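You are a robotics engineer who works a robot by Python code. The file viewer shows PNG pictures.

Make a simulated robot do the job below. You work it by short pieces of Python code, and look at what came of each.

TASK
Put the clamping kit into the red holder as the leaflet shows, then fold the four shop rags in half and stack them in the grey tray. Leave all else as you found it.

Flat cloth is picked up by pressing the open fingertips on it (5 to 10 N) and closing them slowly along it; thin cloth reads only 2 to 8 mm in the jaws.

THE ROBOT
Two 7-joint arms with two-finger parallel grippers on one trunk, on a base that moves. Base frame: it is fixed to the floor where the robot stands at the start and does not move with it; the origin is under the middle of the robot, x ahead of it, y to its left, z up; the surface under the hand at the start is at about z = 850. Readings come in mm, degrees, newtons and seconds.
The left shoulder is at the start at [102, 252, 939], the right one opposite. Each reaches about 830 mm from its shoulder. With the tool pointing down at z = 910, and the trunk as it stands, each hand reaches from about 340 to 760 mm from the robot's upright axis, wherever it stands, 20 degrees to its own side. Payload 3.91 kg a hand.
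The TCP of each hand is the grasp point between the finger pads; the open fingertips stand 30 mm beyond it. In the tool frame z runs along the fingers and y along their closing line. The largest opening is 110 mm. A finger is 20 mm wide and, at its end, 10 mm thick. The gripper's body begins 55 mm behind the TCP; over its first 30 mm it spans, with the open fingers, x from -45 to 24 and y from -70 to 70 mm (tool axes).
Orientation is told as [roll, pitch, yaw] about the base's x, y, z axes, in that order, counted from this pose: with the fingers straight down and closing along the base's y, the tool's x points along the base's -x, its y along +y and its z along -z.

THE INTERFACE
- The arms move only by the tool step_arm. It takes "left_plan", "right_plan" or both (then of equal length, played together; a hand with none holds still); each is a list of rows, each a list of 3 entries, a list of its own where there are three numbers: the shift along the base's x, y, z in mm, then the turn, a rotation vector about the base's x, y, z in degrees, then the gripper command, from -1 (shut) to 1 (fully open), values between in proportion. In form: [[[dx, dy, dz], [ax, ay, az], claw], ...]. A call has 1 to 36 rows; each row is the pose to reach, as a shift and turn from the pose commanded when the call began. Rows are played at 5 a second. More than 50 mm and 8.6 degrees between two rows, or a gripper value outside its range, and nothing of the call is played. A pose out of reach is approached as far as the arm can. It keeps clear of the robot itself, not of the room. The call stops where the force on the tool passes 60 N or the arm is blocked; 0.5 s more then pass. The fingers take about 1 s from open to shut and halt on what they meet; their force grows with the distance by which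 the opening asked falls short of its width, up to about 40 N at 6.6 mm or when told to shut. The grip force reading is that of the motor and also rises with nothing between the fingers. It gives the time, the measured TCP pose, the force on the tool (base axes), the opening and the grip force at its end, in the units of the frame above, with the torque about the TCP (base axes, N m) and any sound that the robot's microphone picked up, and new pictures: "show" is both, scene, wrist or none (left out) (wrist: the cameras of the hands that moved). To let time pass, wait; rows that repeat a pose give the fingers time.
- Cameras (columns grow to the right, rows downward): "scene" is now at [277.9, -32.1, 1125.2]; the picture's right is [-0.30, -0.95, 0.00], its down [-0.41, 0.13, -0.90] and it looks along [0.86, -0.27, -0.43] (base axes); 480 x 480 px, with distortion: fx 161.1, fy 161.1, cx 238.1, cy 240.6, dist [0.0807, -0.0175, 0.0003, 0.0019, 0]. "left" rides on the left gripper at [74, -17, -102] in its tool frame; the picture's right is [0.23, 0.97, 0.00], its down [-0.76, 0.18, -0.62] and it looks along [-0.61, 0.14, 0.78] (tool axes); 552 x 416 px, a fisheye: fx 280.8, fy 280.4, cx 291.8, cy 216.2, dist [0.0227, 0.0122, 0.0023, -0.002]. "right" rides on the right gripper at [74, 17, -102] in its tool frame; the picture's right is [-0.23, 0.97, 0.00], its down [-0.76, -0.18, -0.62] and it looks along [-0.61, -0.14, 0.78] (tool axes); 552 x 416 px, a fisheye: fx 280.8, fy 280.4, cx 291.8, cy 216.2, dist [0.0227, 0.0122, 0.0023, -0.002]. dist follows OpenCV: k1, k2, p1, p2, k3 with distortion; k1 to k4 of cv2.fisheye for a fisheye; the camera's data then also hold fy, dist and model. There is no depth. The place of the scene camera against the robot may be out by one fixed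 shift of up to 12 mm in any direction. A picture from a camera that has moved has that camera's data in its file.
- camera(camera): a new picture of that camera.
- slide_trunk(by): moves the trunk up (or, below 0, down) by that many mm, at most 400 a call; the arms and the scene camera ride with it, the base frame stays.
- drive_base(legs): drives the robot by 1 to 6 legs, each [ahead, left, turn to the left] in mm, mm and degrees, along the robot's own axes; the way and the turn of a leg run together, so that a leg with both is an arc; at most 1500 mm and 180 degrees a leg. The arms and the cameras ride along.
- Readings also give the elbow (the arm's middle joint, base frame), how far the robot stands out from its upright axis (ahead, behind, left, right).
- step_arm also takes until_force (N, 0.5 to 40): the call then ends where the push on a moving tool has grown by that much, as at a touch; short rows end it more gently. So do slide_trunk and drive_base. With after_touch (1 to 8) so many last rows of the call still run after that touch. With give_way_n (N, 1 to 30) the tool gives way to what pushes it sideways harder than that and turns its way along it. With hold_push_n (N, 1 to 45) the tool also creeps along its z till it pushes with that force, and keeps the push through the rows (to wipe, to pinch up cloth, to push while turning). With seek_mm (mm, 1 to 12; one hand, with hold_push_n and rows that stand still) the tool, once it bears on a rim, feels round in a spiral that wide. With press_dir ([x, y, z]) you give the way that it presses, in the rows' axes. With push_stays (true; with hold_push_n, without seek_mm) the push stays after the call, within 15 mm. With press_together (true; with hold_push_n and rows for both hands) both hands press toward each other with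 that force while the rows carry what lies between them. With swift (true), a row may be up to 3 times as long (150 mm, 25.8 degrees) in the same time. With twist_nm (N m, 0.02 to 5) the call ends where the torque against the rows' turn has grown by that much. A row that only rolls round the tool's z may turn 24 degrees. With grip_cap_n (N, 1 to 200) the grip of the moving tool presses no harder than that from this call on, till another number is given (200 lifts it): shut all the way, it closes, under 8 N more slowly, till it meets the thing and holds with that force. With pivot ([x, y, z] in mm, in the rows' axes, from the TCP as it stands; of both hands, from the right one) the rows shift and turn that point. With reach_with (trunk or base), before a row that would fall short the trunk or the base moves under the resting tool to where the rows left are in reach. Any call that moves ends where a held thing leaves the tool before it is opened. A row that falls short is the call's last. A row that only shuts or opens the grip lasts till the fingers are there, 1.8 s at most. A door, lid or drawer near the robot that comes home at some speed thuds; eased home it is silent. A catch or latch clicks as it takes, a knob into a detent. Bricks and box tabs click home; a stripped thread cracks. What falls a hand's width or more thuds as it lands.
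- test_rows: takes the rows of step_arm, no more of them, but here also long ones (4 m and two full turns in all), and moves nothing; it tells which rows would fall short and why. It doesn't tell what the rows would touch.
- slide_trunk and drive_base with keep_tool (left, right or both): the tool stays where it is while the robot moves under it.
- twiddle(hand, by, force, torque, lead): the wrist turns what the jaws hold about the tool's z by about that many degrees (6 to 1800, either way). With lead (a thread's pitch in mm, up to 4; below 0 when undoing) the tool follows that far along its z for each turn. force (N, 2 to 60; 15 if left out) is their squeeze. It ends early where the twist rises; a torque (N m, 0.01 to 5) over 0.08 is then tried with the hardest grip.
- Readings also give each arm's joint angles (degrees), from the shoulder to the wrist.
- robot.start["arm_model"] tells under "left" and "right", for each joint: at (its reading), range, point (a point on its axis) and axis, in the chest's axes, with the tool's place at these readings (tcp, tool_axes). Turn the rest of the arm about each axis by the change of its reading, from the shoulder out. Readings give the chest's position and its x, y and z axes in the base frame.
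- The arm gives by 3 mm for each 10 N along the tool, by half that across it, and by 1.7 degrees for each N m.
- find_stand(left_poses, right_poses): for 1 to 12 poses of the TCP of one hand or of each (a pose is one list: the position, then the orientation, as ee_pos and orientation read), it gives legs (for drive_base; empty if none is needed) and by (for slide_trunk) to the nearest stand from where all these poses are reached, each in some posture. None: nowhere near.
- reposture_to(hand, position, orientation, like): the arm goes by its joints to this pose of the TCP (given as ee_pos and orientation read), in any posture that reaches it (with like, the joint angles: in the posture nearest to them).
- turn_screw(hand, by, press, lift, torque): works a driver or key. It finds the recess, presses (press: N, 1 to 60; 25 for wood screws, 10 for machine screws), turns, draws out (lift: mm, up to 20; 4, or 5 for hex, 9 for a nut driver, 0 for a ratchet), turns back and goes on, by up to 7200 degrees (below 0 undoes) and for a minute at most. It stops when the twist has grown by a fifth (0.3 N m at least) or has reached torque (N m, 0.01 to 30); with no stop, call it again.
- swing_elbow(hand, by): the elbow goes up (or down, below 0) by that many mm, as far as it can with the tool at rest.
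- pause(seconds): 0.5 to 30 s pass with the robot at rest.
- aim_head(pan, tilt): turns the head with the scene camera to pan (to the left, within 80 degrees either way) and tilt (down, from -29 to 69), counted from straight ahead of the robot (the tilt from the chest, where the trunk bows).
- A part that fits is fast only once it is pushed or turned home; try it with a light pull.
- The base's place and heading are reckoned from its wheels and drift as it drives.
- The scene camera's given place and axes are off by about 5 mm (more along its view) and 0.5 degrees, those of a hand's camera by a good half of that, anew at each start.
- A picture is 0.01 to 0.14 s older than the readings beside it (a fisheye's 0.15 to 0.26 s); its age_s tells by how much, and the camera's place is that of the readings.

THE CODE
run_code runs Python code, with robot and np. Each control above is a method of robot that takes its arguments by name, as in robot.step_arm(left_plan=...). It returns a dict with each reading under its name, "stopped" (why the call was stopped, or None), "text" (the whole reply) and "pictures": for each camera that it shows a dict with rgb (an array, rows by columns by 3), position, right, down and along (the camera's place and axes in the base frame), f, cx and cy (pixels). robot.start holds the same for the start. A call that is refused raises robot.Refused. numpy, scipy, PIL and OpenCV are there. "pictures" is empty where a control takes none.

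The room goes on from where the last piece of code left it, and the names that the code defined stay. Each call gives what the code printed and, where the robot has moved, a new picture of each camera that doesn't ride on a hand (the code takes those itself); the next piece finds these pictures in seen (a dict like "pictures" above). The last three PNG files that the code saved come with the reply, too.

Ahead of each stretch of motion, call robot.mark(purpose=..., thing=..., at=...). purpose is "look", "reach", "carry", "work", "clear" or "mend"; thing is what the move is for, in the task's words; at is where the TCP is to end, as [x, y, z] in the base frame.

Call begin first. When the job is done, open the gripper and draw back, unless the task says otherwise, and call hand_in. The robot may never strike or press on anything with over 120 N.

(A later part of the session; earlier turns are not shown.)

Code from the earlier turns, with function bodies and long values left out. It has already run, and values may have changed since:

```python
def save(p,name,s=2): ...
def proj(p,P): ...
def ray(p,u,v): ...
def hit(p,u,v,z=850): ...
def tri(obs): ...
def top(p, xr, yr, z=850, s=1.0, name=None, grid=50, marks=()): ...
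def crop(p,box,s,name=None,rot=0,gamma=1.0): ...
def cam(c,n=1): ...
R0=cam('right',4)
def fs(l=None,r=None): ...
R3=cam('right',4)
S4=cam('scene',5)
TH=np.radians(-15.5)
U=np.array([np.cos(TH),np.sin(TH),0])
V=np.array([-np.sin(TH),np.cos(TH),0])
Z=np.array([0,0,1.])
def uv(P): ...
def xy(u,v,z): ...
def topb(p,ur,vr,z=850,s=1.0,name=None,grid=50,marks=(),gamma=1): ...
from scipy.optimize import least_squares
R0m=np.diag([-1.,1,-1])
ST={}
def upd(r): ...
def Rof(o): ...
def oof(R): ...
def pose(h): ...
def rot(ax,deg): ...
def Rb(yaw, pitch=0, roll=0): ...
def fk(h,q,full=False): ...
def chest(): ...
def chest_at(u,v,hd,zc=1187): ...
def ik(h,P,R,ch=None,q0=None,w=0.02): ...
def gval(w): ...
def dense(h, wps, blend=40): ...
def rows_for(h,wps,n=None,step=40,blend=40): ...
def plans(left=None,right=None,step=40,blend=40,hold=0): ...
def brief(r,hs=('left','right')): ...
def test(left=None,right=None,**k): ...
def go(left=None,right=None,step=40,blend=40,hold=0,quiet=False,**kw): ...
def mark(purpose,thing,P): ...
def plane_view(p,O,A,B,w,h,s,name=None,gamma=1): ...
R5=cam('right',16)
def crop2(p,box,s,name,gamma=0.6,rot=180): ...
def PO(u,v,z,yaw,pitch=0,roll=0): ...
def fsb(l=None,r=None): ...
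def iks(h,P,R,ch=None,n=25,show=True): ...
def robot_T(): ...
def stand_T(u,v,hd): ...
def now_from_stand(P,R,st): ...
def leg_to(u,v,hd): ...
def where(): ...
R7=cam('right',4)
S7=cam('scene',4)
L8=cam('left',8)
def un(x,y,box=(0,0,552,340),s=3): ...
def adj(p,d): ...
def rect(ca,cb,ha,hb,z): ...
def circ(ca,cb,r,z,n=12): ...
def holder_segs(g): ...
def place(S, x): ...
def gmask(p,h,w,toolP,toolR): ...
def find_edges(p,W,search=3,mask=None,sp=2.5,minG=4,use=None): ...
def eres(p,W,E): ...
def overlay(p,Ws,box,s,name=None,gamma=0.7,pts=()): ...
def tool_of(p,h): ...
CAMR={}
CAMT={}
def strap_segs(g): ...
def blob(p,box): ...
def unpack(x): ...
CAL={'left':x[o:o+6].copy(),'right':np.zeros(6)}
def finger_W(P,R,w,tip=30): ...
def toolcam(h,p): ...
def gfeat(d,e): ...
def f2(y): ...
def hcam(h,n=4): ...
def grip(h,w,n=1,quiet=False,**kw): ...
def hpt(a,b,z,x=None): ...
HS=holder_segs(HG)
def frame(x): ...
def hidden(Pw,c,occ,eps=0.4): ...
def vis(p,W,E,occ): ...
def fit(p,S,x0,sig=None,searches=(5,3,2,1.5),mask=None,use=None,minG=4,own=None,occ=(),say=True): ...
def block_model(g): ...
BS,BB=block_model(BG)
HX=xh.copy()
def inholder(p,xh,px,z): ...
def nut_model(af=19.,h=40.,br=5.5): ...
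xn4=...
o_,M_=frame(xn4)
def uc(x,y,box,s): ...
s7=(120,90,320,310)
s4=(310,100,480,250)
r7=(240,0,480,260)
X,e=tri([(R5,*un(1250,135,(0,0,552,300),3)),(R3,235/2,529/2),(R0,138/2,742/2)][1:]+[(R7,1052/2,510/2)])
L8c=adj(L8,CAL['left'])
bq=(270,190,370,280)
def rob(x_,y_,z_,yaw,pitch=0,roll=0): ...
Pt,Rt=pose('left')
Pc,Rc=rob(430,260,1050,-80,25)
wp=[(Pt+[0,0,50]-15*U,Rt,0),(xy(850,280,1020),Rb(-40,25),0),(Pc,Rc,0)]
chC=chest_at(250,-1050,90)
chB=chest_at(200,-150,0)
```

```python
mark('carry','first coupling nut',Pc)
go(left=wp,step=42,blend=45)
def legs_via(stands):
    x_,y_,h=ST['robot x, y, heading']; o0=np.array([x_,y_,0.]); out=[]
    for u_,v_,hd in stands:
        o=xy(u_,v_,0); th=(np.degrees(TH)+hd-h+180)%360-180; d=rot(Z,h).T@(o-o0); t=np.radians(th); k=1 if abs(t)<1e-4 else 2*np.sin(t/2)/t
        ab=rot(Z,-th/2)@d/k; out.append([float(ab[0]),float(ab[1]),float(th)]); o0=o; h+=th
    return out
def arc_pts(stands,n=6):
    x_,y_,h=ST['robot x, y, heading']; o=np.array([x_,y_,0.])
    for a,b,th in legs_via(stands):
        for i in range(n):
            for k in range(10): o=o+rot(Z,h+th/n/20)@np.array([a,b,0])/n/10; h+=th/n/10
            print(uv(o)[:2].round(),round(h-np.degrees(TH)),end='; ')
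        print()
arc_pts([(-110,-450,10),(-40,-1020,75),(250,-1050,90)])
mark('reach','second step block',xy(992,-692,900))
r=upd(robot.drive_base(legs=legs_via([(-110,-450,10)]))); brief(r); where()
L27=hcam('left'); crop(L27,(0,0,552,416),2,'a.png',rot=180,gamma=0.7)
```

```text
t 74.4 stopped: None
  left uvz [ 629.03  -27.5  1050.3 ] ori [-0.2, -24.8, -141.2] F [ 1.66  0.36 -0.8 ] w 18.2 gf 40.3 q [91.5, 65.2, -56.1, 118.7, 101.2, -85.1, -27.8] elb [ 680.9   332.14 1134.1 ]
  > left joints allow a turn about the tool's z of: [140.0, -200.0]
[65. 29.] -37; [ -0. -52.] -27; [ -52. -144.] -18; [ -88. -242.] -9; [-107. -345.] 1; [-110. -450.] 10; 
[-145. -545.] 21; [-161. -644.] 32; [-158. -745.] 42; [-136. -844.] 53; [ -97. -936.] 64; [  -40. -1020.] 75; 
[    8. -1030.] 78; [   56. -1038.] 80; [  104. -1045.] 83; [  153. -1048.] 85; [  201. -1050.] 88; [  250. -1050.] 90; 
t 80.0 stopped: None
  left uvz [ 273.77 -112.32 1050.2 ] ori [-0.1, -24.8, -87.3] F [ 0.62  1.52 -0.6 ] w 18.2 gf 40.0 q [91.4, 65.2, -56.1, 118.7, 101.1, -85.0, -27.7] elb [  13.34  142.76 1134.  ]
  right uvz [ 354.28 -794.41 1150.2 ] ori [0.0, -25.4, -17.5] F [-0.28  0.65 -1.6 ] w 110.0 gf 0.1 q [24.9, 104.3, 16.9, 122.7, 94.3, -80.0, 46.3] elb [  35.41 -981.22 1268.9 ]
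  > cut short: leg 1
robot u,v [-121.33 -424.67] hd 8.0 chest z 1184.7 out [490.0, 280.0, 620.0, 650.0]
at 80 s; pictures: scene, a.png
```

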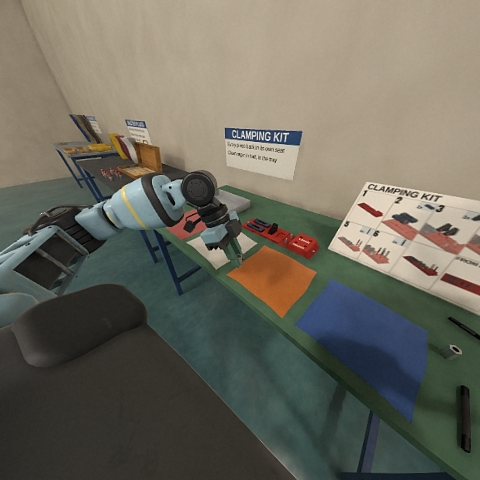

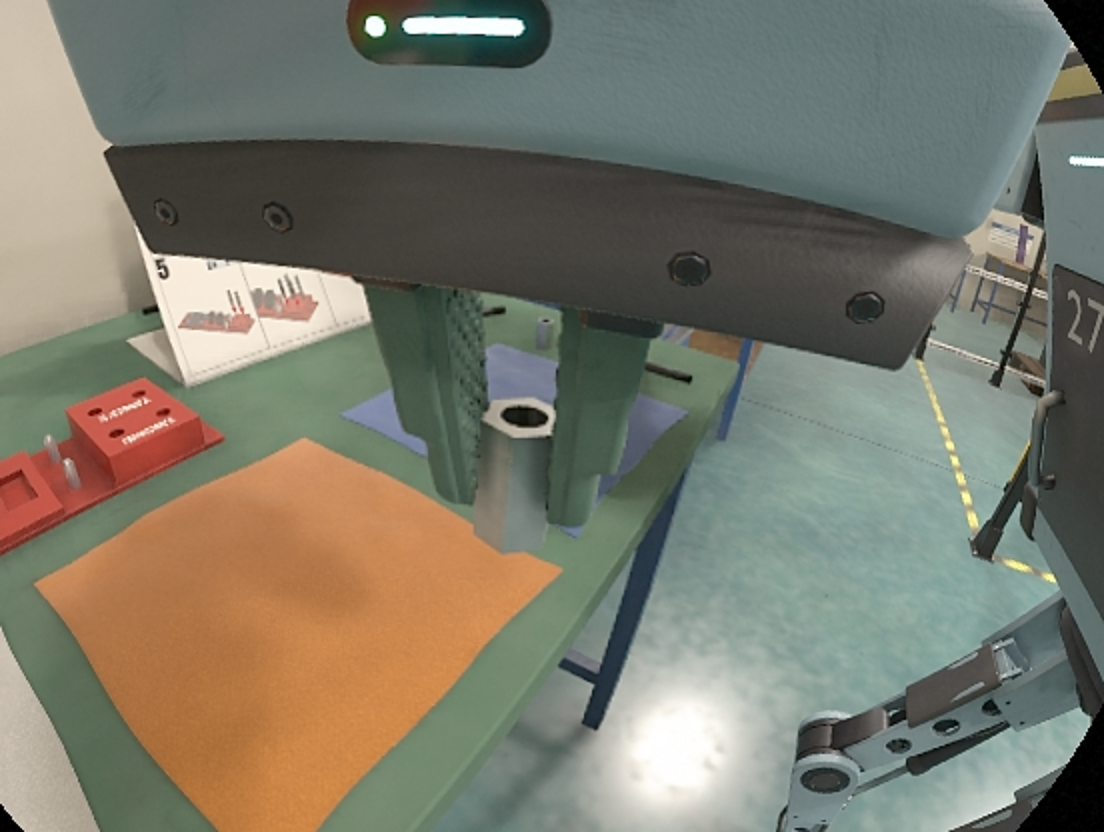

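```python
print(r['text'][-700:]); print([k for k in r.keys()][-6:])
o0,A0=robot_T()
def inrob(p,px,yplane):
    c=A0.T@(p['position']-o0); d=A0.T@ray(p,*px); return c+d*(yplane-c[1])/d[1]
for nm,q in dict(knee_c=(826,780),kneefront=(793,770),kneetop=(820,712),hip=(1060,595),chestlow=(1030,510),chestfront=(1040,410),bl=(780,830),base=(950,828),base2=(1060,770)).items():
    print(nm,[inrob(L27,un(*q,(0,0,552,416),2),yy).round() for yy in(0,50,100)])
print('leg foot',uv(hit(L27,*un(590,727,(0,0,552,416),2),0)))
```

```text
angles: [91.4, 65.2, -56.1, 118.7, 101.1, -85.0, -27.7]
left_elbow: [51.0, 134.0, 1134.0]
right_ee_pos: [129.1, -860.2, 1150.2]
right_orientation: [0.0, -25.4, -17.5]
right_ft_force: [-0.1, 0.7, -1.6]
right_moment: [-0.11, -0.09, -0.04]
right_grip_width: 110.0
right_finger_force: 0.1
right_joint angles: [24.9, 104.3, 16.9, 122.7, 94.3, -80.0, 46.3]
right_elbow: [-228.1, -955.0, 1268.9]
trunk travel left (down, up): [-436.0, 78.0]
robot x, y, heading: [-230.4, -376.8, -7.5]
stands out: [490.0, 280.0, 620.0, 650.0]
chest position: [-195.2, -382.8, 1184.7]
chest axes: [[0.9153, -0.1222, -0.3839], [0.1325, 0.9912, 0.0005], [0.3804, -0.0514, 0.9234]]
head pan, tilt: [34.9, 38.0]
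cut short: leg 1
['stands out', 'chest position', 'chest axes', 'head pan, tilt', 'cut short', 'pictures']
knee_c [array([123.,   0., 556.]), array([161.,  50., 634.]), array([199., 100., 711.])]
kneefront [array([167.,   0., 561.]), array([199.,  50., 638.]), array([231., 100., 715.])]
kneetop [array([189.,   0., 672.]), array([218.,  50., 734.]), array([247., 100., 795.])]
hip [array([ 51.,   0., 874.]), array([ 99.,  50., 908.]), array([147., 100., 941.])]
chestlow [array([128.,   0., 939.]), array([165.,  50., 963.]), array([203., 100., 987.])]
chestfront [array([ 161.,    0., 1012.]), array([ 194.,   50., 1026.]), array([ 226.,  100., 1040.])]
bl [array([114.,   0., 412.]), array([154.,  50., 509.]), array([193., 100., 607.])]
base [array([-87.,   0., 500.]), array([-20.,  50., 585.]), array([ 48., 100., 670.])]
base2 [array([-138.,    0.,  652.]), array([-63.,  50., 716.]), array([ 11., 100., 780.])]
leg foot [ 322.63 -687.8     0.  ]
at 80 s; pictures: none, as the robot has not moved
```

```python
for z in(0,150,300):
    print(z,[ (A0.T@(hit(L27,*un(xx,828,(0,0,552,416),2),z)-o0))[:2].round().tolist() for xx in(400,500,600,700,775)])
crop2(L27,(0,0,220,140),6,'a.png',0.7)
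```

```text
0 [[650.0, 60.0], [485.0, -28.0], [310.0, -104.0], [118.0, -170.0], [-40.0, -213.0]]
150 [[616.0, 100.0], [473.0, 24.0], [321.0, -42.0], [156.0, -99.0], [19.0, -136.0]]
300 [[582.0, 140.0], [461.0, 76.0], [333.0, 21.0], [193.0, -27.0], [78.0, -59.0]]
at 80 s; pictures: a.png
```

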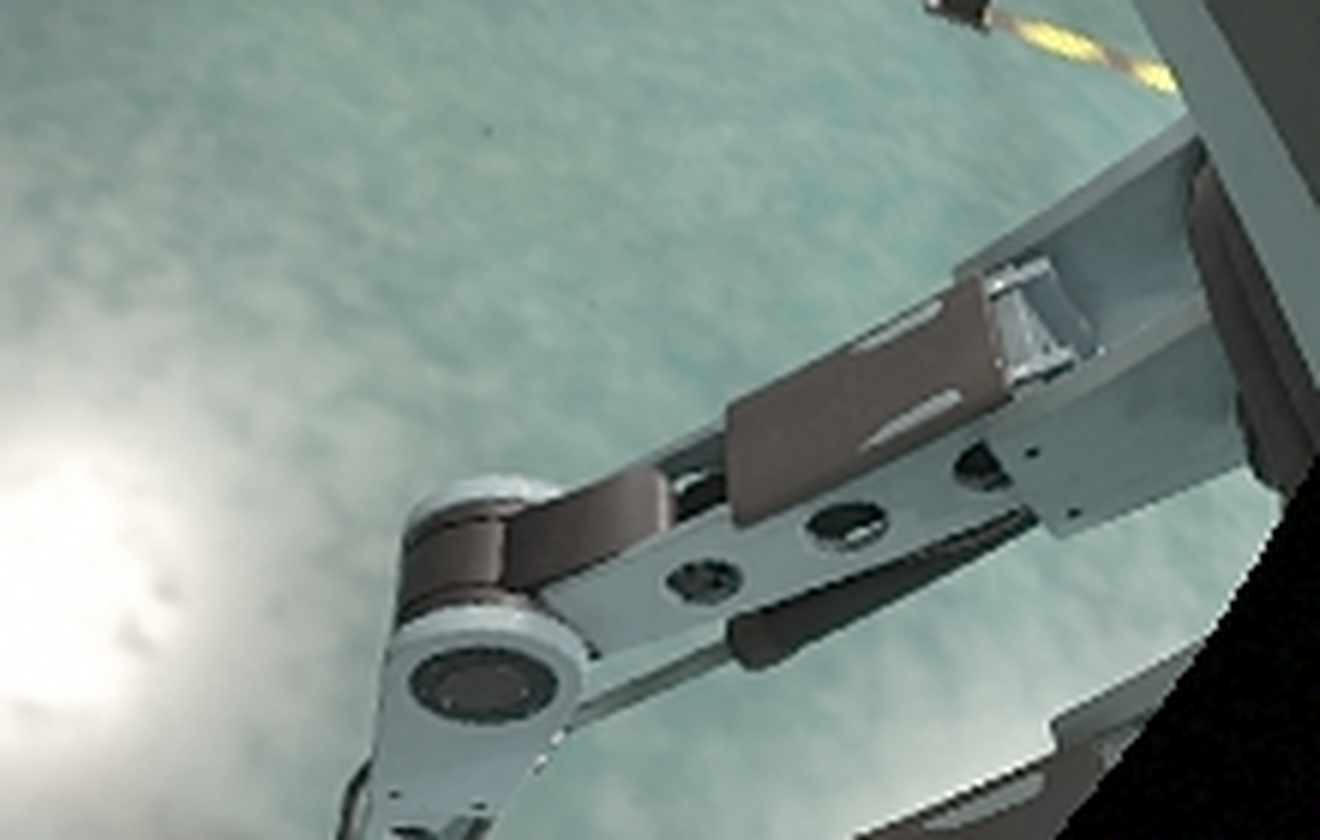

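```python
r=upd(robot.drive_base(legs=legs_via([(-10,-980,65),(275,-1040,90)]))); brief(r); where()
R28=hcam('right'); S28=cam('scene',4)
crop(R28,(0,0,552,416),2,'a.png',rot=180,gamma=0.7)
```

```text
t 87.9 stopped: None
  left uvz [  38.55 -616.11 1049.9 ] ori [-0.2, -24.8, -6.0] F [-1.02  1.07 -0.8 ] w 18.2 gf 40.0 q [91.4, 65.2, -56.1, 118.7, 101.1, -85.0, -27.7] elb [-253.16 -835.02 1134.1 ]
  right uvz [ 725.3  -639.95 1149.6 ] ori [0.0, -25.4, 63.8] F [-0.75  0.1  -1.5 ] w 110.0 gf 0.1 q [24.9, 104.3, 16.9, 122.7, 94.3, -80.0, 46.3] elb [ 861.25 -983.51 1269.  ]
  > cut short: leg 1
robot u,v [  286.25 -1049.78] hd 89.6 chest z 1184.4 out [490.0, 280.0, 620.0, 650.0]
at 88 s; pictures: scene, a.png
```

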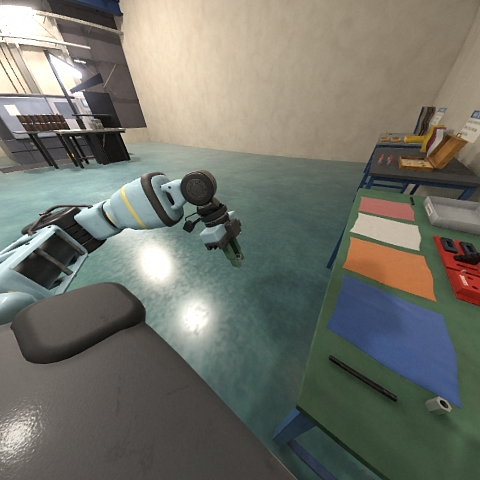

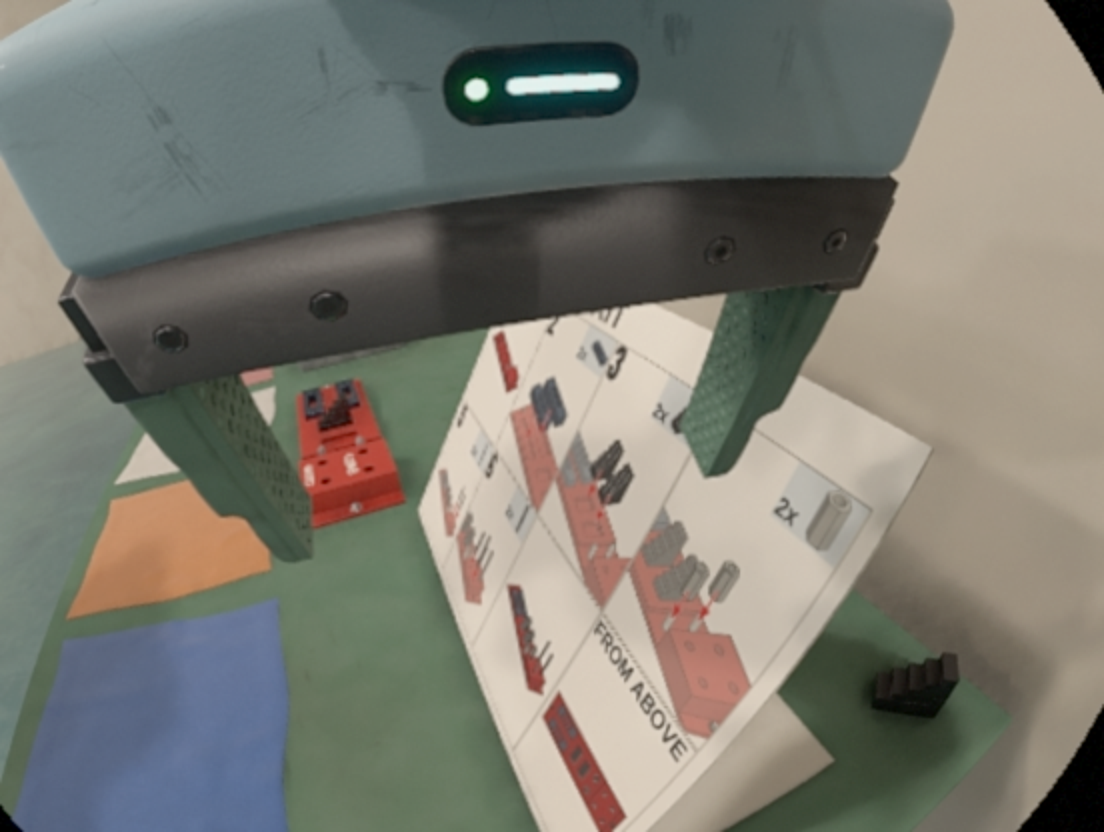

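```python
R28=hcam('right',8)
crop2(R28,(260,120,540,300),6,'a.png',0.7); crop2(R28,(90,160,260,350),6,'b.png',0.7)
r=upd(robot.aim_head(pan=-55,tilt=35)); S29=cam('scene',4)
crop2(R28,(30,10,180,130),8,'c.png',0.5)
```

```text
at 90 s; pictures: scene, a.png, b.png, c.png
```

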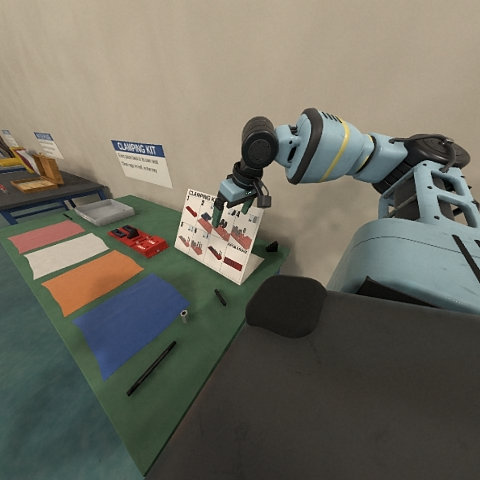

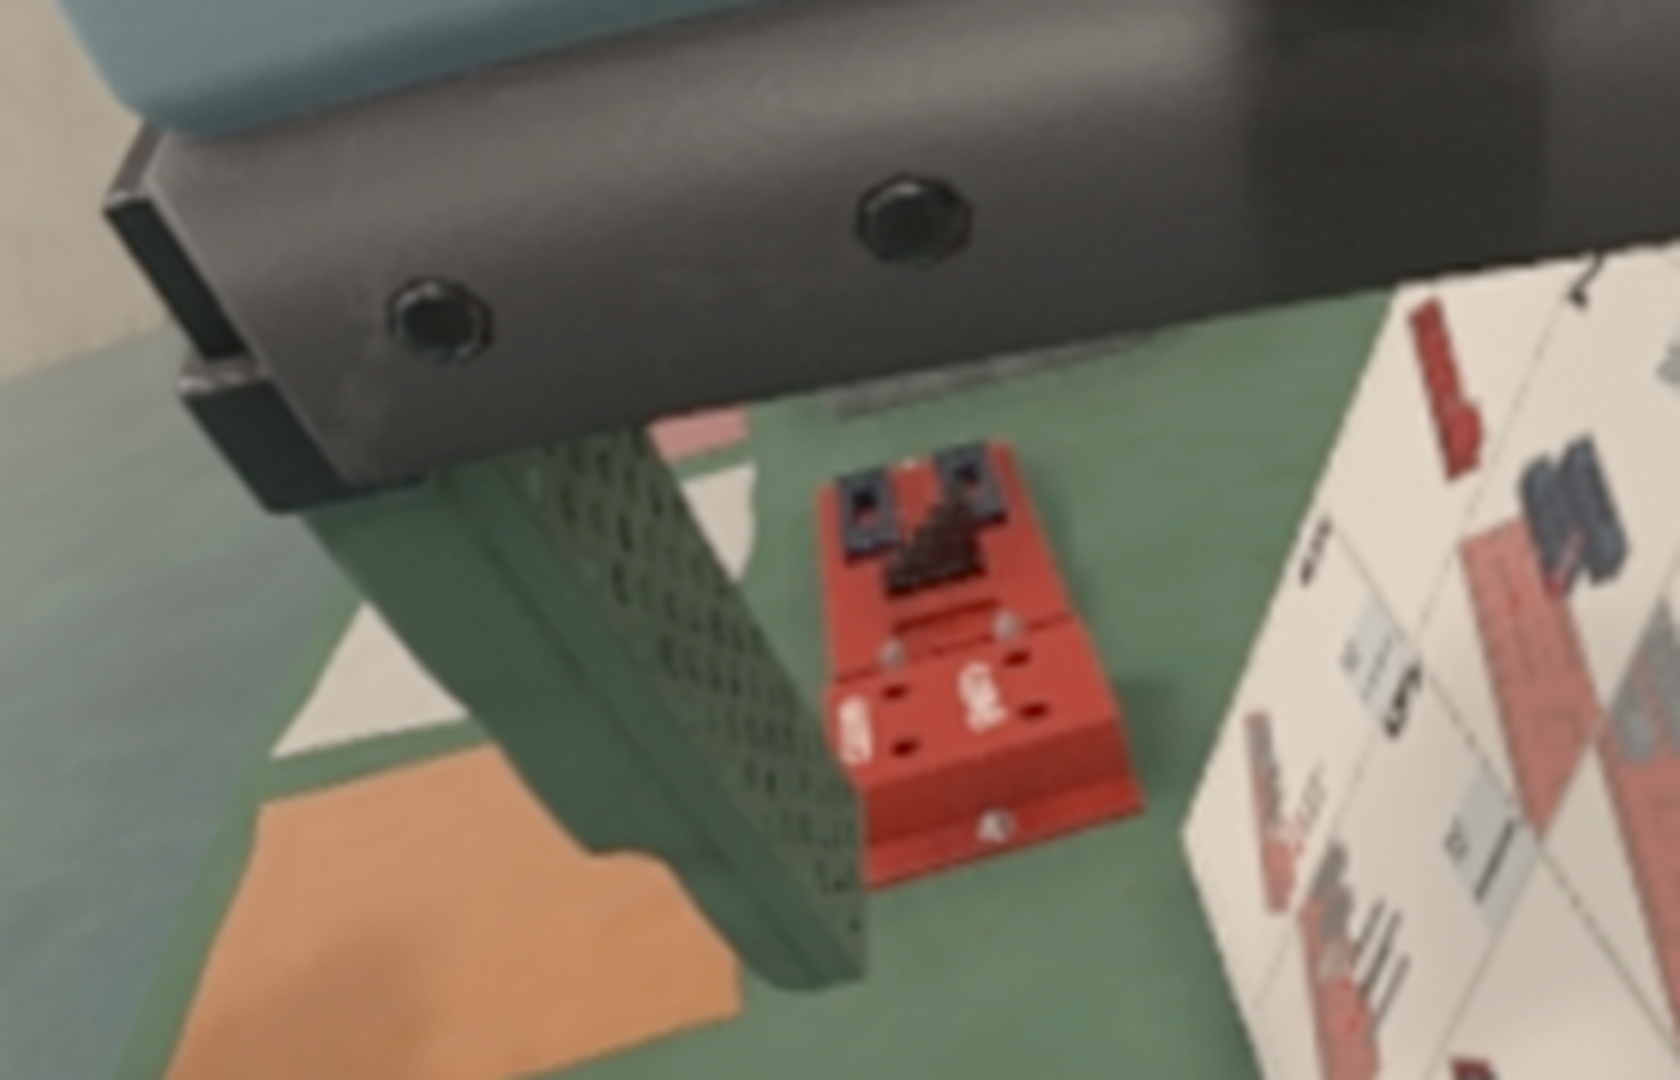

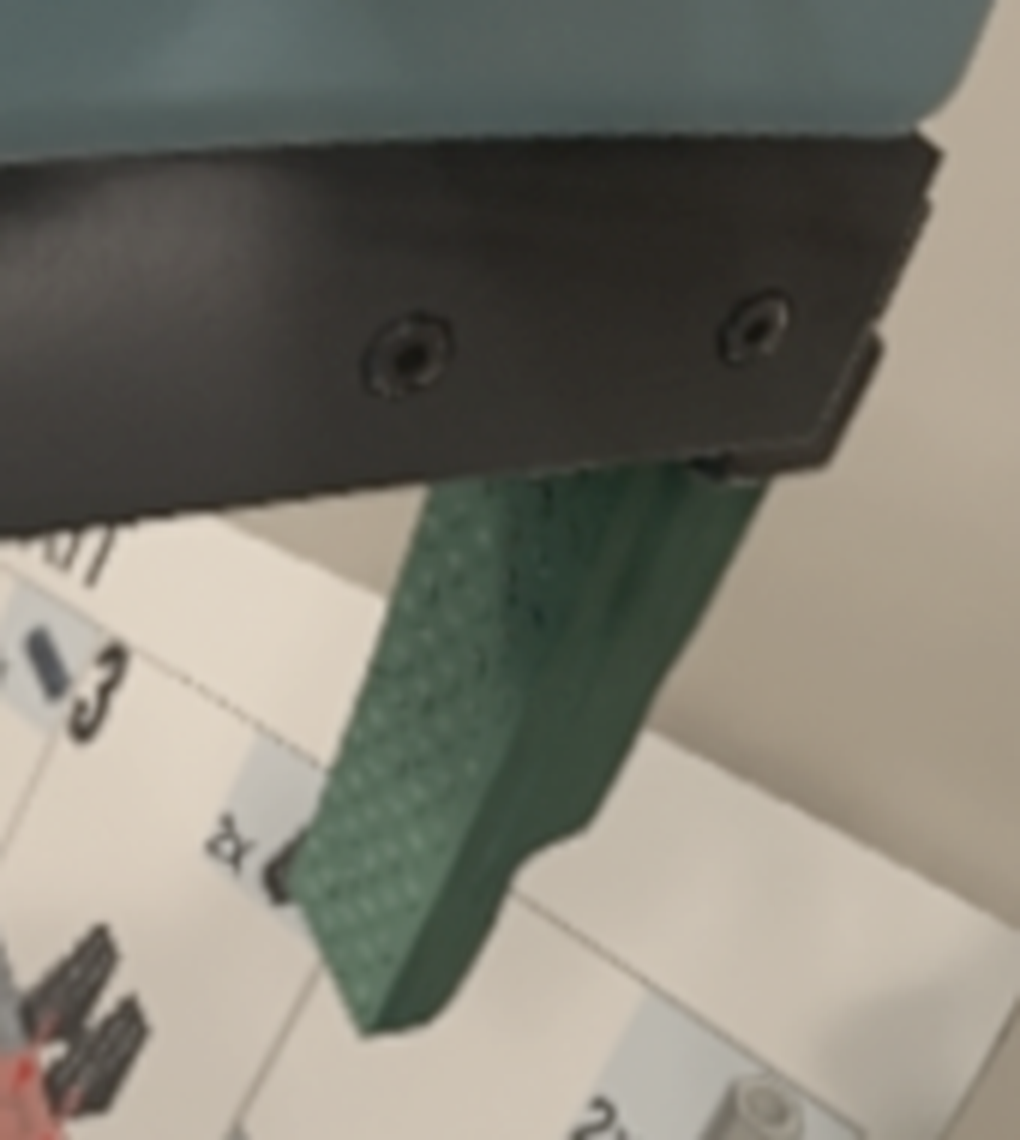

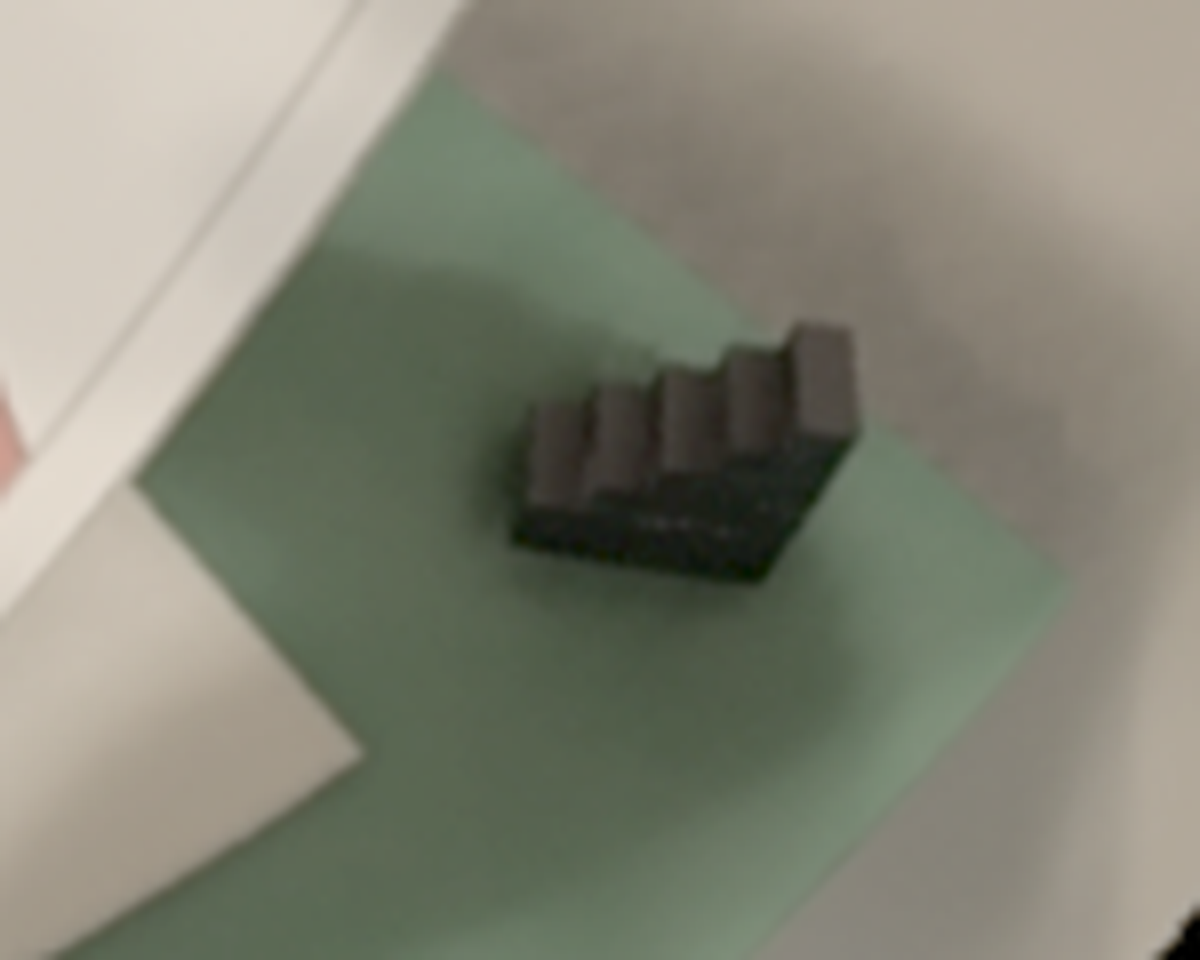

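```python
Rraw=cam('right'); P_,R_=pose('right')
CAMT['right']=R_.T@(Rraw['position']-P_);CAMR['right']=R_.T@np.stack([Rraw['right'],Rraw['down'],Rraw['along']],1);print(CAMT['right'])
tcr=toolcam('right',Rraw); ba=(260,120,540,300);bb_=(90,160,260,350)
tx,ins,y1,y2,zs,xb_,zb,yb=9.21,1.35,25.96,47.33,-64.4,21.89,-55.91,56.32
ptsR=[((tx,55+ins,30),un(866,978,ba,6)),((-tx,55+ins,30),un(862,795,ba,6)),((tx,-55-ins,30),un(365,1037,bb_,6)),((-tx,-55-ins,30),un(287,880,bb_,6)),
 ((xb_,y2,zs),un(440,320,ba,6)),((xb_,y1,zs),un(914,220,ba,6)),((xb_,-y1,zs),un(409,355,bb_,6)),((xb_,-y2,zs),un(756,327,bb_,6)),((xb_,yb,zb),un(350,482,ba,6)),((xb_,-yb,zb),un(812,440,bb_,6))]
fr_=lambda d:(proj(adj(tcr,d),np.array([a for a,b in ptsR]))-np.array([b for a,b in ptsR])).ravel()
o_=least_squares(lambda d:np.r_[fr_(d)/0.6,d/np.array([3,3,5,.5,.5,.5])],np.zeros(6)); print(o_.x,fr_(o_.x)); CAL['right']=o_.x
R28=hcam('right',8); bc_=(30,10,180,130)
Q=[uv(hit(R28,*un(*q,bc_,8),853)) for q in[(512,545),(765,582),(1072,585),(365,755),(440,70)]];print(Q)
d=Q[1]-Q[0]; yaw=np.degrees(np.arctan2(d[1],d[0])); c_=(Q[0]+Q[1])/2+12.3*np.array([-np.sin(np.radians(yaw)),np.cos(np.radians(yaw)),0]); print(yaw,np.linalg.norm(d),c_)
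xb=fit(R28,BS,[*c_,yaw],own=BB,minG=2.5,sig=[10,10,2,5])
X,e=tri([(R28,*un(931,449,(0,0,552,416),2)),(S29,263.5,208)]);print('leaflet top corner',uv(X),e, [uv(hit(R28,*un(931,449,(0,0,552,416),2),z)) for z in(1100,1120)])
Rg=Rb(xb[3]); Pg=place(np.array([[8,0,47.]]),xb)[0]
q,e,a,el=ik('right',Pg,Rg); print(uv(Pg),q,e,a); c,C=chest(); print([uv(C@p_+c).round().tolist() for p_ in fk('right',q,True)[2]])
print('holder',fit(R28,HS,[*(HX[:2]+np.array([0,0])),866,0],searches=(10,6,3,2),sig=[30,30,2,3]))
overlay(R28,[place(BS,xb)],bc_,6,'a.png',gamma=0.5)
```

```text
[  73.94   17.48 -102.08]
[-2.85  3.71 -5.05  0.33 -0.12 -0.24] [-0.46  0.86  0.06 -0.6   1.19  0.29 -0.23 -1.1   0.26  0.08 -0.01  0.09  0.    0.21  0.18  0.08 -0.33 -0.39 -0.65  0.3 ]
[array([ 960.31, -667.62,  853.  ]), array([ 993.41, -705.89,  853.  ]), array([1042.1 , -750.88,  853.  ]), array([ 907.75, -681.15,  853.  ]), array([1040.76, -574.94,  853.  ])]
-49.146545078656786 50.58866809742472 [ 986.16 -678.71  853.  ]
  fit [ 986.13 -680.73  849.69  -50.78] n 85 inl 70 med 0.2
leaflet top corner [ 749.73 -726.38 1181.88] [array([-11.3,   0.4]), array([-1. ,  0.3])] [array([ 888.56, -664.83, 1100.  ]), array([ 853.98, -679.44, 1120.  ])]
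[ 991.19 -686.93  896.69] [ 30.88  76.49  -5.07  69.99  76.27 -88.61 121.67] 0.012943032126582281 0.006205729878222598
[[470.0, -1003.0, 1176.0], [540.0, -1004.0, 1176.0], [637.0, -1002.0, 1153.0], [863.0, -967.0, 1101.0], [923.0, -884.0, 1092.0], [991.0, -687.0, 1087.0], [991.0, -687.0, 1032.0]]
  fit [675.87 -12.55 862.74  -0.5 ] n 146 inl 62 med 0.58
holder [675.87 -12.55 862.74  -0.5 ]
at 90 s; pictures: a.png
```

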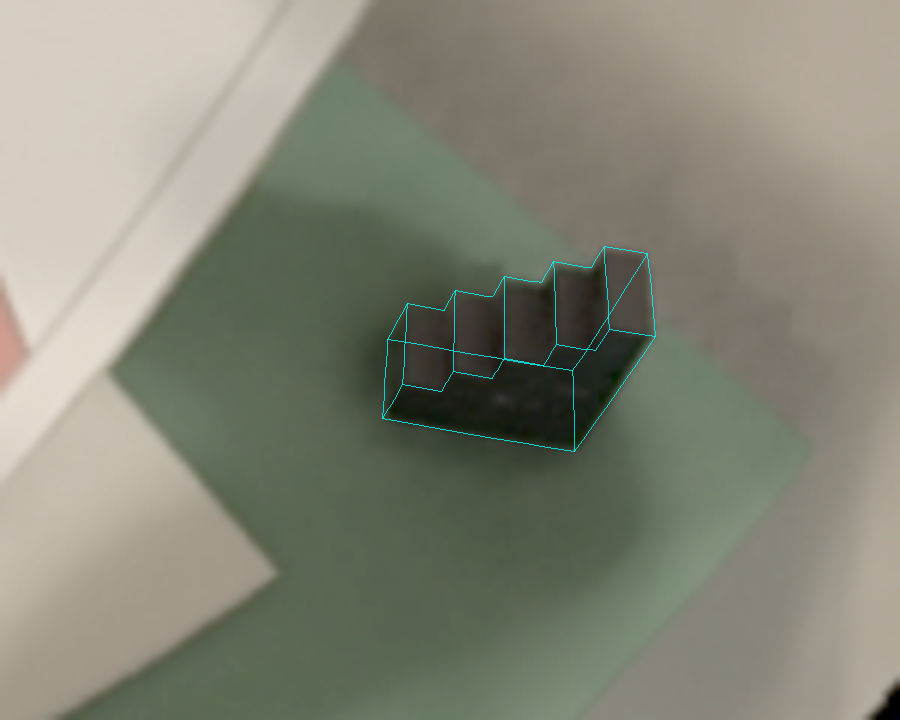

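```python
def leaflet_pts(du=0,dv=0):
    bl=np.array([740,-252,853.]);br=np.array([718,-660,853.]);tl=np.array([895,-260,1112.]);tr=np.array([875,-671,1112.]);kl=np.array([933,-262,853.]);kr=np.array([908,-675,853.])
    P=[]
    for a in np.linspace(0,1,42):
        for b in np.linspace(0,1,32): P.append((bl+(br-bl)*a)*(1-b)+(tl+(tr-tl)*a)*b)
    for a in(0.22,0.78):
        p0=bl+(br-bl)*a;p1=tl+(tr-tl)*a;p2=kl+(kr-kl)*a
        for s_ in np.linspace(0,1,28):
            for t_ in np.linspace(0,1,12): P.append(p1*s_+(1-s_)*(p0*t_+p2*(1-t_)))
    return np.array(P)+[du,dv,0]
def spheres(h,q,P,R,w=50,ch=None):
    c,C=ch if ch is not None else chest(); pts=[C@p_+c for p_ in fk(h,q,True)[2]]; sg=-1 if h=='left' else 1
    T=[((0,s_*(w/2+7),z),13) for s_ in(1,-1) for z in(20,0,-20,-40)]+[((-10,s_*32,z),38) for s_ in(1,-1) for z in(-80,-105)]+[((78,17*sg,-112),28),((0,0,-135),50),((0,0,-190),55)]
    S=[(P+R@np.array(a,float),r_,'hand%d'%i) for i,(a,r_) in enumerate(T)]
    S+=[(pts[5]+(pts[3]-pts[5])*t,r_,'fore') for t,r_ in((.15,50),(.3,68),(.5,68),(.75,55),(1,65))]
    return S
def clear(h,wps,n=14,ch=None,q0=None,LP=None,wall=1088,blend=40,start=None):
    LP=leaflet_pts() if LP is None else LP
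    if start is not None:
        sv=(ST[h+'_ee_pos'],ST[h+'_orientation']); ST[h+'_ee_pos'],ST[h+'_orientation']=start[0].tolist(),oof(start[1]).tolist()
    at,L=dense(h,wps,blend); q=np.array(ST[h+'_joint angles'] if q0 is None else q0)
    if start is not None: ST[h+'_ee_pos'],ST[h+'_orientation']=sv
    for s_ in np.linspace(0,L,n):
        P,R,g_=at(s_); q,e,a,el=ik(h,P,R,ch,q); S=spheres(h,q,P,R,max(g_,12),ch)
        dl=min((np.linalg.norm(LP-uv(c),axis=1).min()-r_,nm) for c,r_,nm in S); dw=min(wall-uv(c)[0]-r_ for c,r_,nm in S); dt=min(c[2]-r_-853 for c,r_,nm in S[8:])
        print(uv(P).round(),'err',round(e),'leaf',round(dl[0]),dl[1],'wall',round(dw),'tab',round(dt),'elb',uv(el).round(),q.round())
Pg=place(np.array([[8,0,47.]]),[985,-680,852,-50.8])[0]; Rg=Rb(-50.8)
wp=[(xy(810,-770,1140),Rb(35,15),90),(xy(950,-790,1050),Rb(-20,4),60),(Pg+[0,0,75]-35*V,Rg,54),(Pg+[0,0,55],Rg,54)]
clear('right',wp+[(Pg,Rg,50)]); test(right=wp)
```

```text
[ 724. -640. 1150.] err 0 leaf 74 hand4 wall 163 tab 336 elb [ 860. -984. 1268.] [ 25. 104.  17. 123.  94. -80.  46.]
[ 746. -673. 1148.] err 0 leaf 59 hand4 wall 151 tab 289 elb [ 872. -985. 1207.] [ 32.  93.  18. 125.  90. -97.  55.]
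[ 767. -706. 1145.] err 0 leaf 69 hand4 wall 165 tab 332 elb [  858. -1041.  1273.] [ 58. 108. -15. 126.  97. -87.  62.]
[ 789. -738. 1142.] err 0 leaf 97 hand4 wall 178 tab 330 elb [  845. -1073.  1294.] [ 63. 115. -24. 127. 101. -85.  67.]
[ 812. -766. 1137.] err 0 leaf 81 hand0 wall 190 tab 326 elb [  833. -1096.  1307.] [ 66. 121. -31. 126. 103. -85.  72.]
[ 840. -774. 1121.] err 0 leaf 56 hand0 wall 193 tab 310 elb [  830. -1101.  1310.] [ 66. 122. -37. 123. 103. -83.  78.]
[ 868. -778. 1103.] err 0 leaf 50 hand0 wall 179 tab 291 elb [  832. -1098.  1309.] [ 65. 122. -41. 118. 103. -82.  84.]
[ 897. -782. 1084.] err 0 leaf 59 hand2 wall 154 tab 273 elb [  835. -1092.  1306.] [ 63. 121. -45. 112. 103. -80.  89.]
[ 925. -786. 1066.] err 0 leaf 71 hand8 wall 117 tab 255 elb [  840. -1084.  1300.] [ 62. 119. -48. 106. 104. -79.  94.]
[ 951. -784. 1045.] err 0 leaf 49 hand12 wall 83 tab 235 elb [  848. -1069.  1288.] [ 60. 116. -50.  99. 105. -79. 100.]
[ 967. -761. 1018.] err 0 leaf 19 hand12 wall 60 tab 207 elb [  860. -1044.  1263.] [ 57. 110. -48.  92. 104. -79. 110.]
[ 982. -736.  990.] err 0 leaf 34 hand12 wall 40 tab 179 elb [  869. -1018.  1230.] [ 55. 102. -45.  84. 101. -80. 119.]
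[ 990. -697.  959.] err 0 leaf 54 hand12 wall 29 tab 148 elb [ 873. -981. 1177.] [ 58.  91. -42.  75.  92. -85. 124.]
[ 990. -686.  899.] err 0 leaf 41 hand12 wall 29 tab 88 elb [ 870. -964. 1148.] [ 56.  85. -44.  70.  90. -79. 123.]
every row is in reach
at 90 s; pictures: scene
```

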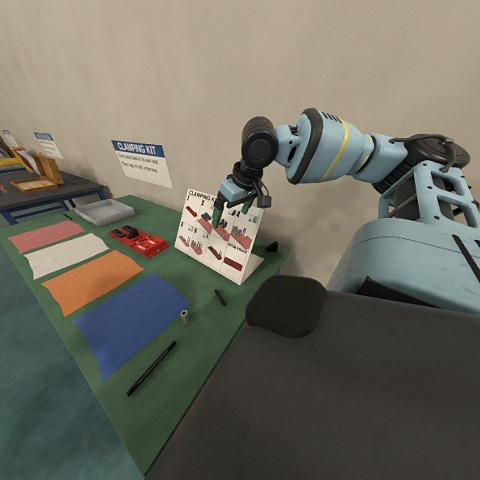

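```python
wp=[(xy(810,-790,1135),Rb(35,15),90),(xy(955,-835,1005),Rb(-25,3),60),(Pg+[0,0,60]-75*V,Rg,54),(Pg+[0,0,55],Rg,54)]
clear('right',wp,n=14); test(right=wp)
mark('reach','second step block',Pg)
go(right=wp,step=38,hold=3)
R30=hcam('right',8); xb2=fit(R30,BS,xb,own=BB,minG=2.5,searches=(12,8,5,3,2,1.5))
overlay(R30,[place(BS,xb2)],(0,0,552,320),3,'a.png',gamma=0.55)
```

```text
[ 724. -640. 1150.] err 0 leaf 74 hand4 wall 163 tab 336 elb [ 860. -984. 1268.] [ 25. 104.  17. 123.  94. -80.  46.]
[ 745. -677. 1146.] err 0 leaf 60 hand4 wall 163 tab 333 elb [  860. -1016.  1269.] [ 46. 106.  -4. 126.  96. -83.  54.]
[ 766. -714. 1143.] err 0 leaf 74 hand4 wall 176 tab 330 elb [  847. -1057.  1296.] [ 57. 114. -18. 128. 100. -81.  60.]
[ 787. -751. 1139.] err 0 leaf 104 hand0 wall 192 tab 327 elb [  831. -1092.  1314.] [ 64. 121. -27. 129. 103. -80.  65.]
[ 809. -784. 1133.] err 0 leaf 92 hand0 wall 207 tab 322 elb [  816. -1118.  1325.] [ 67. 126. -34. 129. 105. -80.  70.]
[ 835. -798. 1113.] err 0 leaf 77 hand0 wall 209 tab 301 elb [  812. -1125.  1328.] [ 67. 128. -41. 127. 104. -77.  75.]
[ 861. -806. 1089.] err 0 leaf 77 hand0 wall 186 tab 277 elb [  813. -1123.  1327.] [ 66. 128. -47. 124. 103. -75.  81.]
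[ 888. -814. 1065.] err 0 leaf 81 hand8 wall 162 tab 254 elb [  817. -1118.  1324.] [ 65. 127. -53. 119. 103. -72.  87.]
[ 915. -822. 1041.] err 0 leaf 92 hand8 wall 130 tab 230 elb [  823. -1111.  1318.] [ 64. 126. -57. 114. 104. -70.  92.]
[ 941. -831. 1017.] err 0 leaf 89 hand12 wall 95 tab 207 elb [  830. -1102.  1309.] [ 63. 124. -62. 108. 106. -69.  97.]
[ 962. -820.  996.] err 0 leaf 68 hand12 wall 66 tab 185 elb [  843. -1083.  1292.] [ 61. 119. -62. 100. 107. -68. 104.]
[ 977. -788.  976.] err 0 leaf 50 hand12 wall 45 tab 165 elb [  858. -1054.  1265.] [ 59. 112. -59.  93. 106. -70. 114.]
[ 989. -749.  960.] err 0 leaf 60 hand12 wall 30 tab 149 elb [  870. -1022.  1227.] [ 58. 103. -53.  84. 103. -74. 123.]
[ 990. -686.  954.] err 0 leaf 48 hand12 wall 29 tab 143 elb [ 872. -971. 1166.] [ 66.  88. -47.  72.  90. -86. 124.]
every row is in reach
t 96.1 stopped: None
  right uvz [ 990.05 -686.07  953.9 ] ori [-0.1, 0.0, -66.3] F [-0.32  0.02 -0.4 ] w 53.4 gf 0.0 q [-48.2, 91.6, 64.6, 72.6, 92.4, -84.1, 123.9] elb [ 872.82 -969.09 1174.1 ]
  > right joints allow a turn about the tool's z of: [40.0, -290.0]
  fit [ 986.98 -676.22  849.36  -50.41] n 168 inl 152 med 0.18
at 96 s; pictures: scene, a.png
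```

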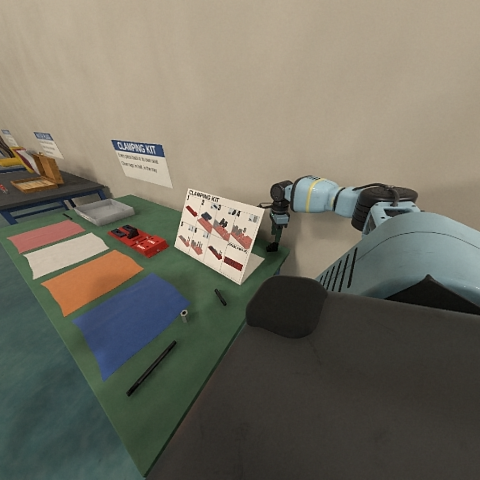

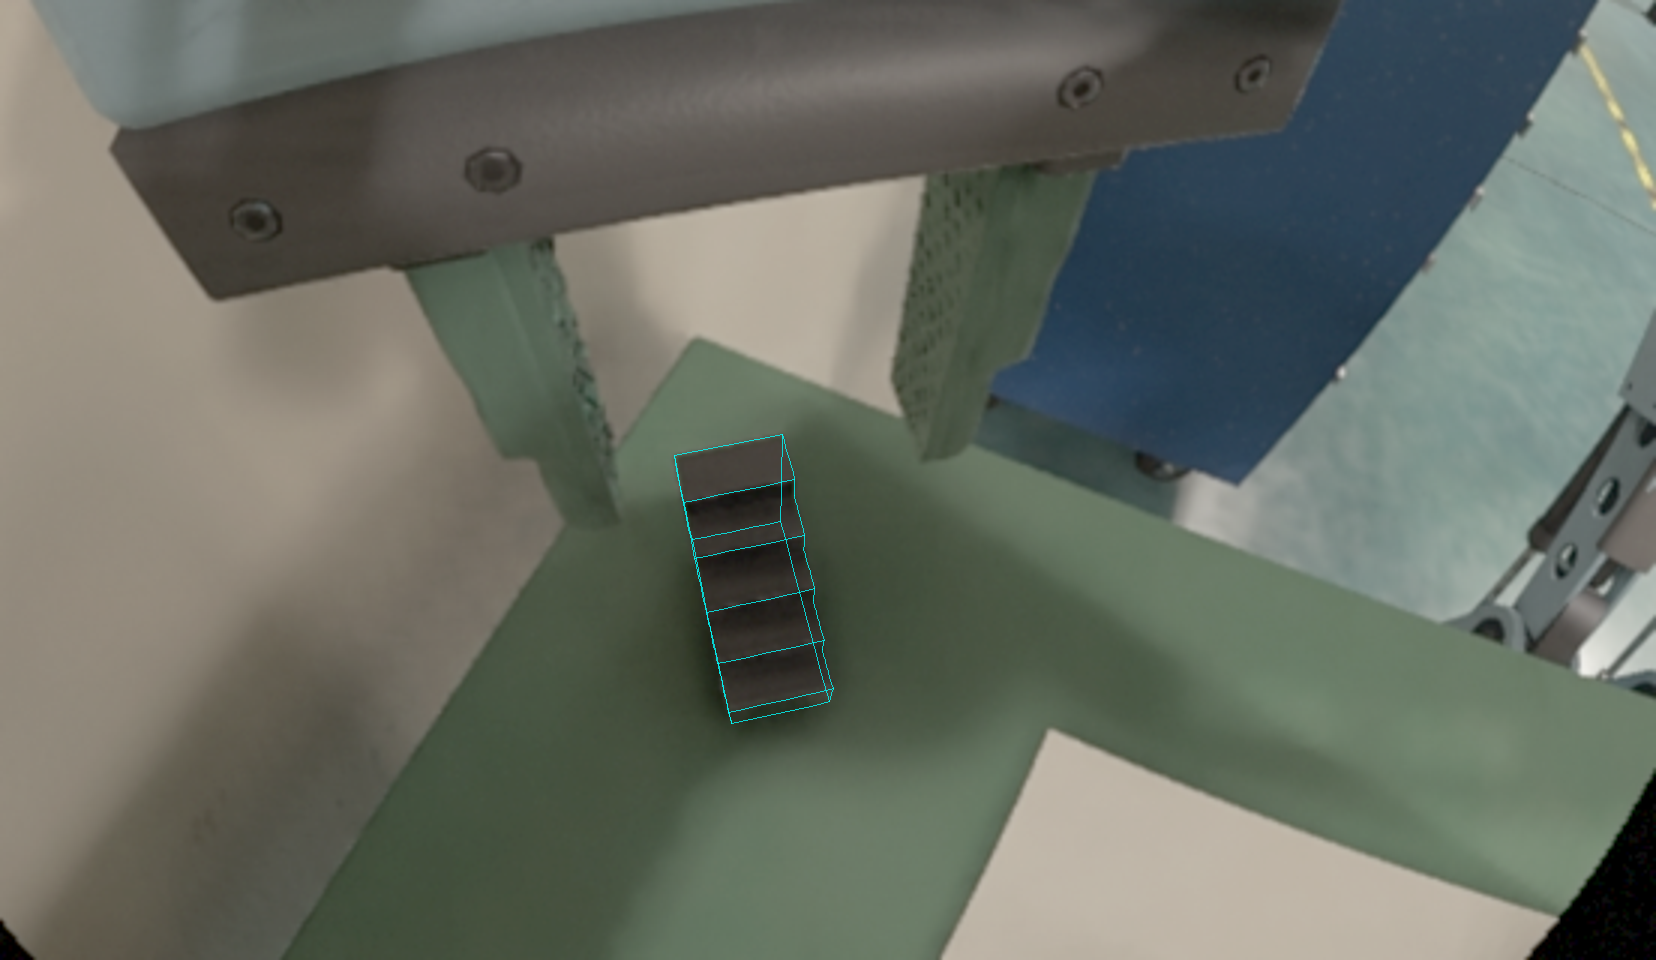

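```python
xb=xb2.copy(); Rg=Rb(xb[3]); Pg=place(np.array([[8,0,18.+30]]),xb)[0]
go(right=[(Pg+[0,0,38],Rg,48),(Pg,Rg,48)],step=20,blend=12,hold=2)
R31=hcam('right',8); xb3=fit(R31,BS,xb,own=BB,minG=2.5)
Pt,Rt=pose('right'); ib=Rt.T@(xy(*xb3[:3])-Pt); print('block in tool',ib,xb3[3]-(oof(Rt)[2]-np.degrees(TH)))
if abs(ib[0]-8)<4 and abs(ib[1])<3 and abs(ib[2]-48)<4:
    r=grip('right',0)
    Pt,Rt=pose('right')
    Pc,Rc=rob(430,-330,1060,0,0); print(uv(Pc))
    wp=[(Pt+[0,0,45],Rt,0),(Pt+[0,0,62]-85*V,Rt,0),(xy(930,-850,1000),Rb(-20),0),(xy(770,-780,1050),Rb(40),0),(Pc,Rc,0)]
    clear('right',wp,n=16); test(right=wp)
```

```text
t 97.6 stopped: None
  right uvz [ 991.7  -683.02  897.6 ] ori [-0.1, -0.1, -65.8] F [-0.4   0.31 -0.2 ] w 48.4 gf 0.1 q [-51.9, 95.2, 55.0, 68.9, 98.6, -72.6, 121.7] elb [ 870.01 -952.23 1175.8 ]
  > right joints allow a turn about the tool's z of: [50.0, -290.0]
  fit [ 987.54 -677.16  848.58  -50.6 ] n 249 inl 210 med 0.2
block in tool [ 7.26  0.63 49.01] -0.29673898941830856
t 98.4 stopped: None
  right uvz [ 991.81 -682.68  897.9 ] ori [-0.1, 0.0, -65.8] F [0.23 0.69 0.  ] w 25.0 gf 39.7 q [-51.9, 95.2, 55.1, 68.8, 98.6, -72.6, 121.7] elb [ 870.01 -952.23 1175.8 ]
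  > right joints allow a turn about the tool's z of: [50.0, -290.0]
[ 618.96 -622.18 1060.  ]
[ 992. -683.  898.] err 0 leaf 41 hand12 wall 27 tab 87 elb [ 870. -952. 1176.] [-52.  95.  55.  69.  99. -73. 122.]
[ 992. -701.  946.] err 0 leaf 56 hand12 wall 27 tab 135 elb [ 873. -983. 1173.] [-46.  89.  61.  74.  92. -83. 123.]
[ 989. -758.  959.] err 0 leaf 61 hand12 wall 30 tab 148 elb [  871. -1043.  1152.] [-45.  78.  68.  85.  86. -90. 123.]
[ 972. -794.  973.] err 0 leaf 54 hand12 wall 50 tab 162 elb [  863. -1082.  1139.] [-46.  71.  74.  94.  83. -95. 115.]
[ 950. -824.  987.] err 0 leaf 74 hand12 wall 76 tab 176 elb [  852. -1113.  1131.] [-46.  65.  78. 103.  83. -99. 107.]
[ 926. -844. 1000.] err 0 leaf 105 hand12 wall 104 tab 189 elb [  843. -1134.  1126.] [ -47.   61.   82.  110.   84. -103.   99.]
[ 898. -836. 1010.] err 0 leaf 102 hand9 wall 135 tab 199 elb [  845. -1131.  1127.] [ -47.   61.   83.  115.   86. -104.   93.]
[ 869. -823. 1019.] err 0 leaf 82 hand9 wall 157 tab 208 elb [  849. -1121.  1130.] [ -46.   63.   83.  119.   88. -105.   89.]
[ 840. -811. 1028.] err 0 leaf 72 hand8 wall 168 tab 217 elb [  855. -1107.  1135.] [ -46.   66.   83.  123.   90. -106.   85.]
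[ 811. -798. 1037.] err 0 leaf 75 hand8 wall 162 tab 223 elb [  861. -1090.  1141.] [ -45.   69.   83.  126.   92. -106.   81.]
[ 782. -785. 1046.] err 0 leaf 89 hand8 wall 156 tab 231 elb [  867. -1069.  1149.] [ -45.   73.   84.  129.   95. -106.   77.]
[ 751. -760. 1051.] err 0 leaf 99 hand0 wall 150 tab 240 elb [  873. -1033.  1164.] [ -45.   80.   83.  129.   97. -104.   74.]
[ 718. -726. 1053.] err 0 leaf 95 hand4 wall 149 tab 242 elb [ 874. -985. 1183.] [ -46.   89.   81.  128.   98. -101.   70.]
[ 685. -691. 1056.] err 0 leaf 104 hand4 wall 156 tab 245 elb [ 867. -936. 1200.] [-47.  98.  81. 125.  99. -98.  64.]
[ 652. -657. 1058.] err 0 leaf 129 hand4 wall 171 tab 247 elb [ 852. -889. 1214.] [-48. 107.  81. 120.  99. -95.  57.]
[ 619. -622. 1060.] err 0 leaf 138 fore wall 193 tab 249 elb [ 830. -846. 1225.] [-50. 115.  82. 115. 100. -94.  49.]
every row is in reach
at 98 s; pictures: scene
```

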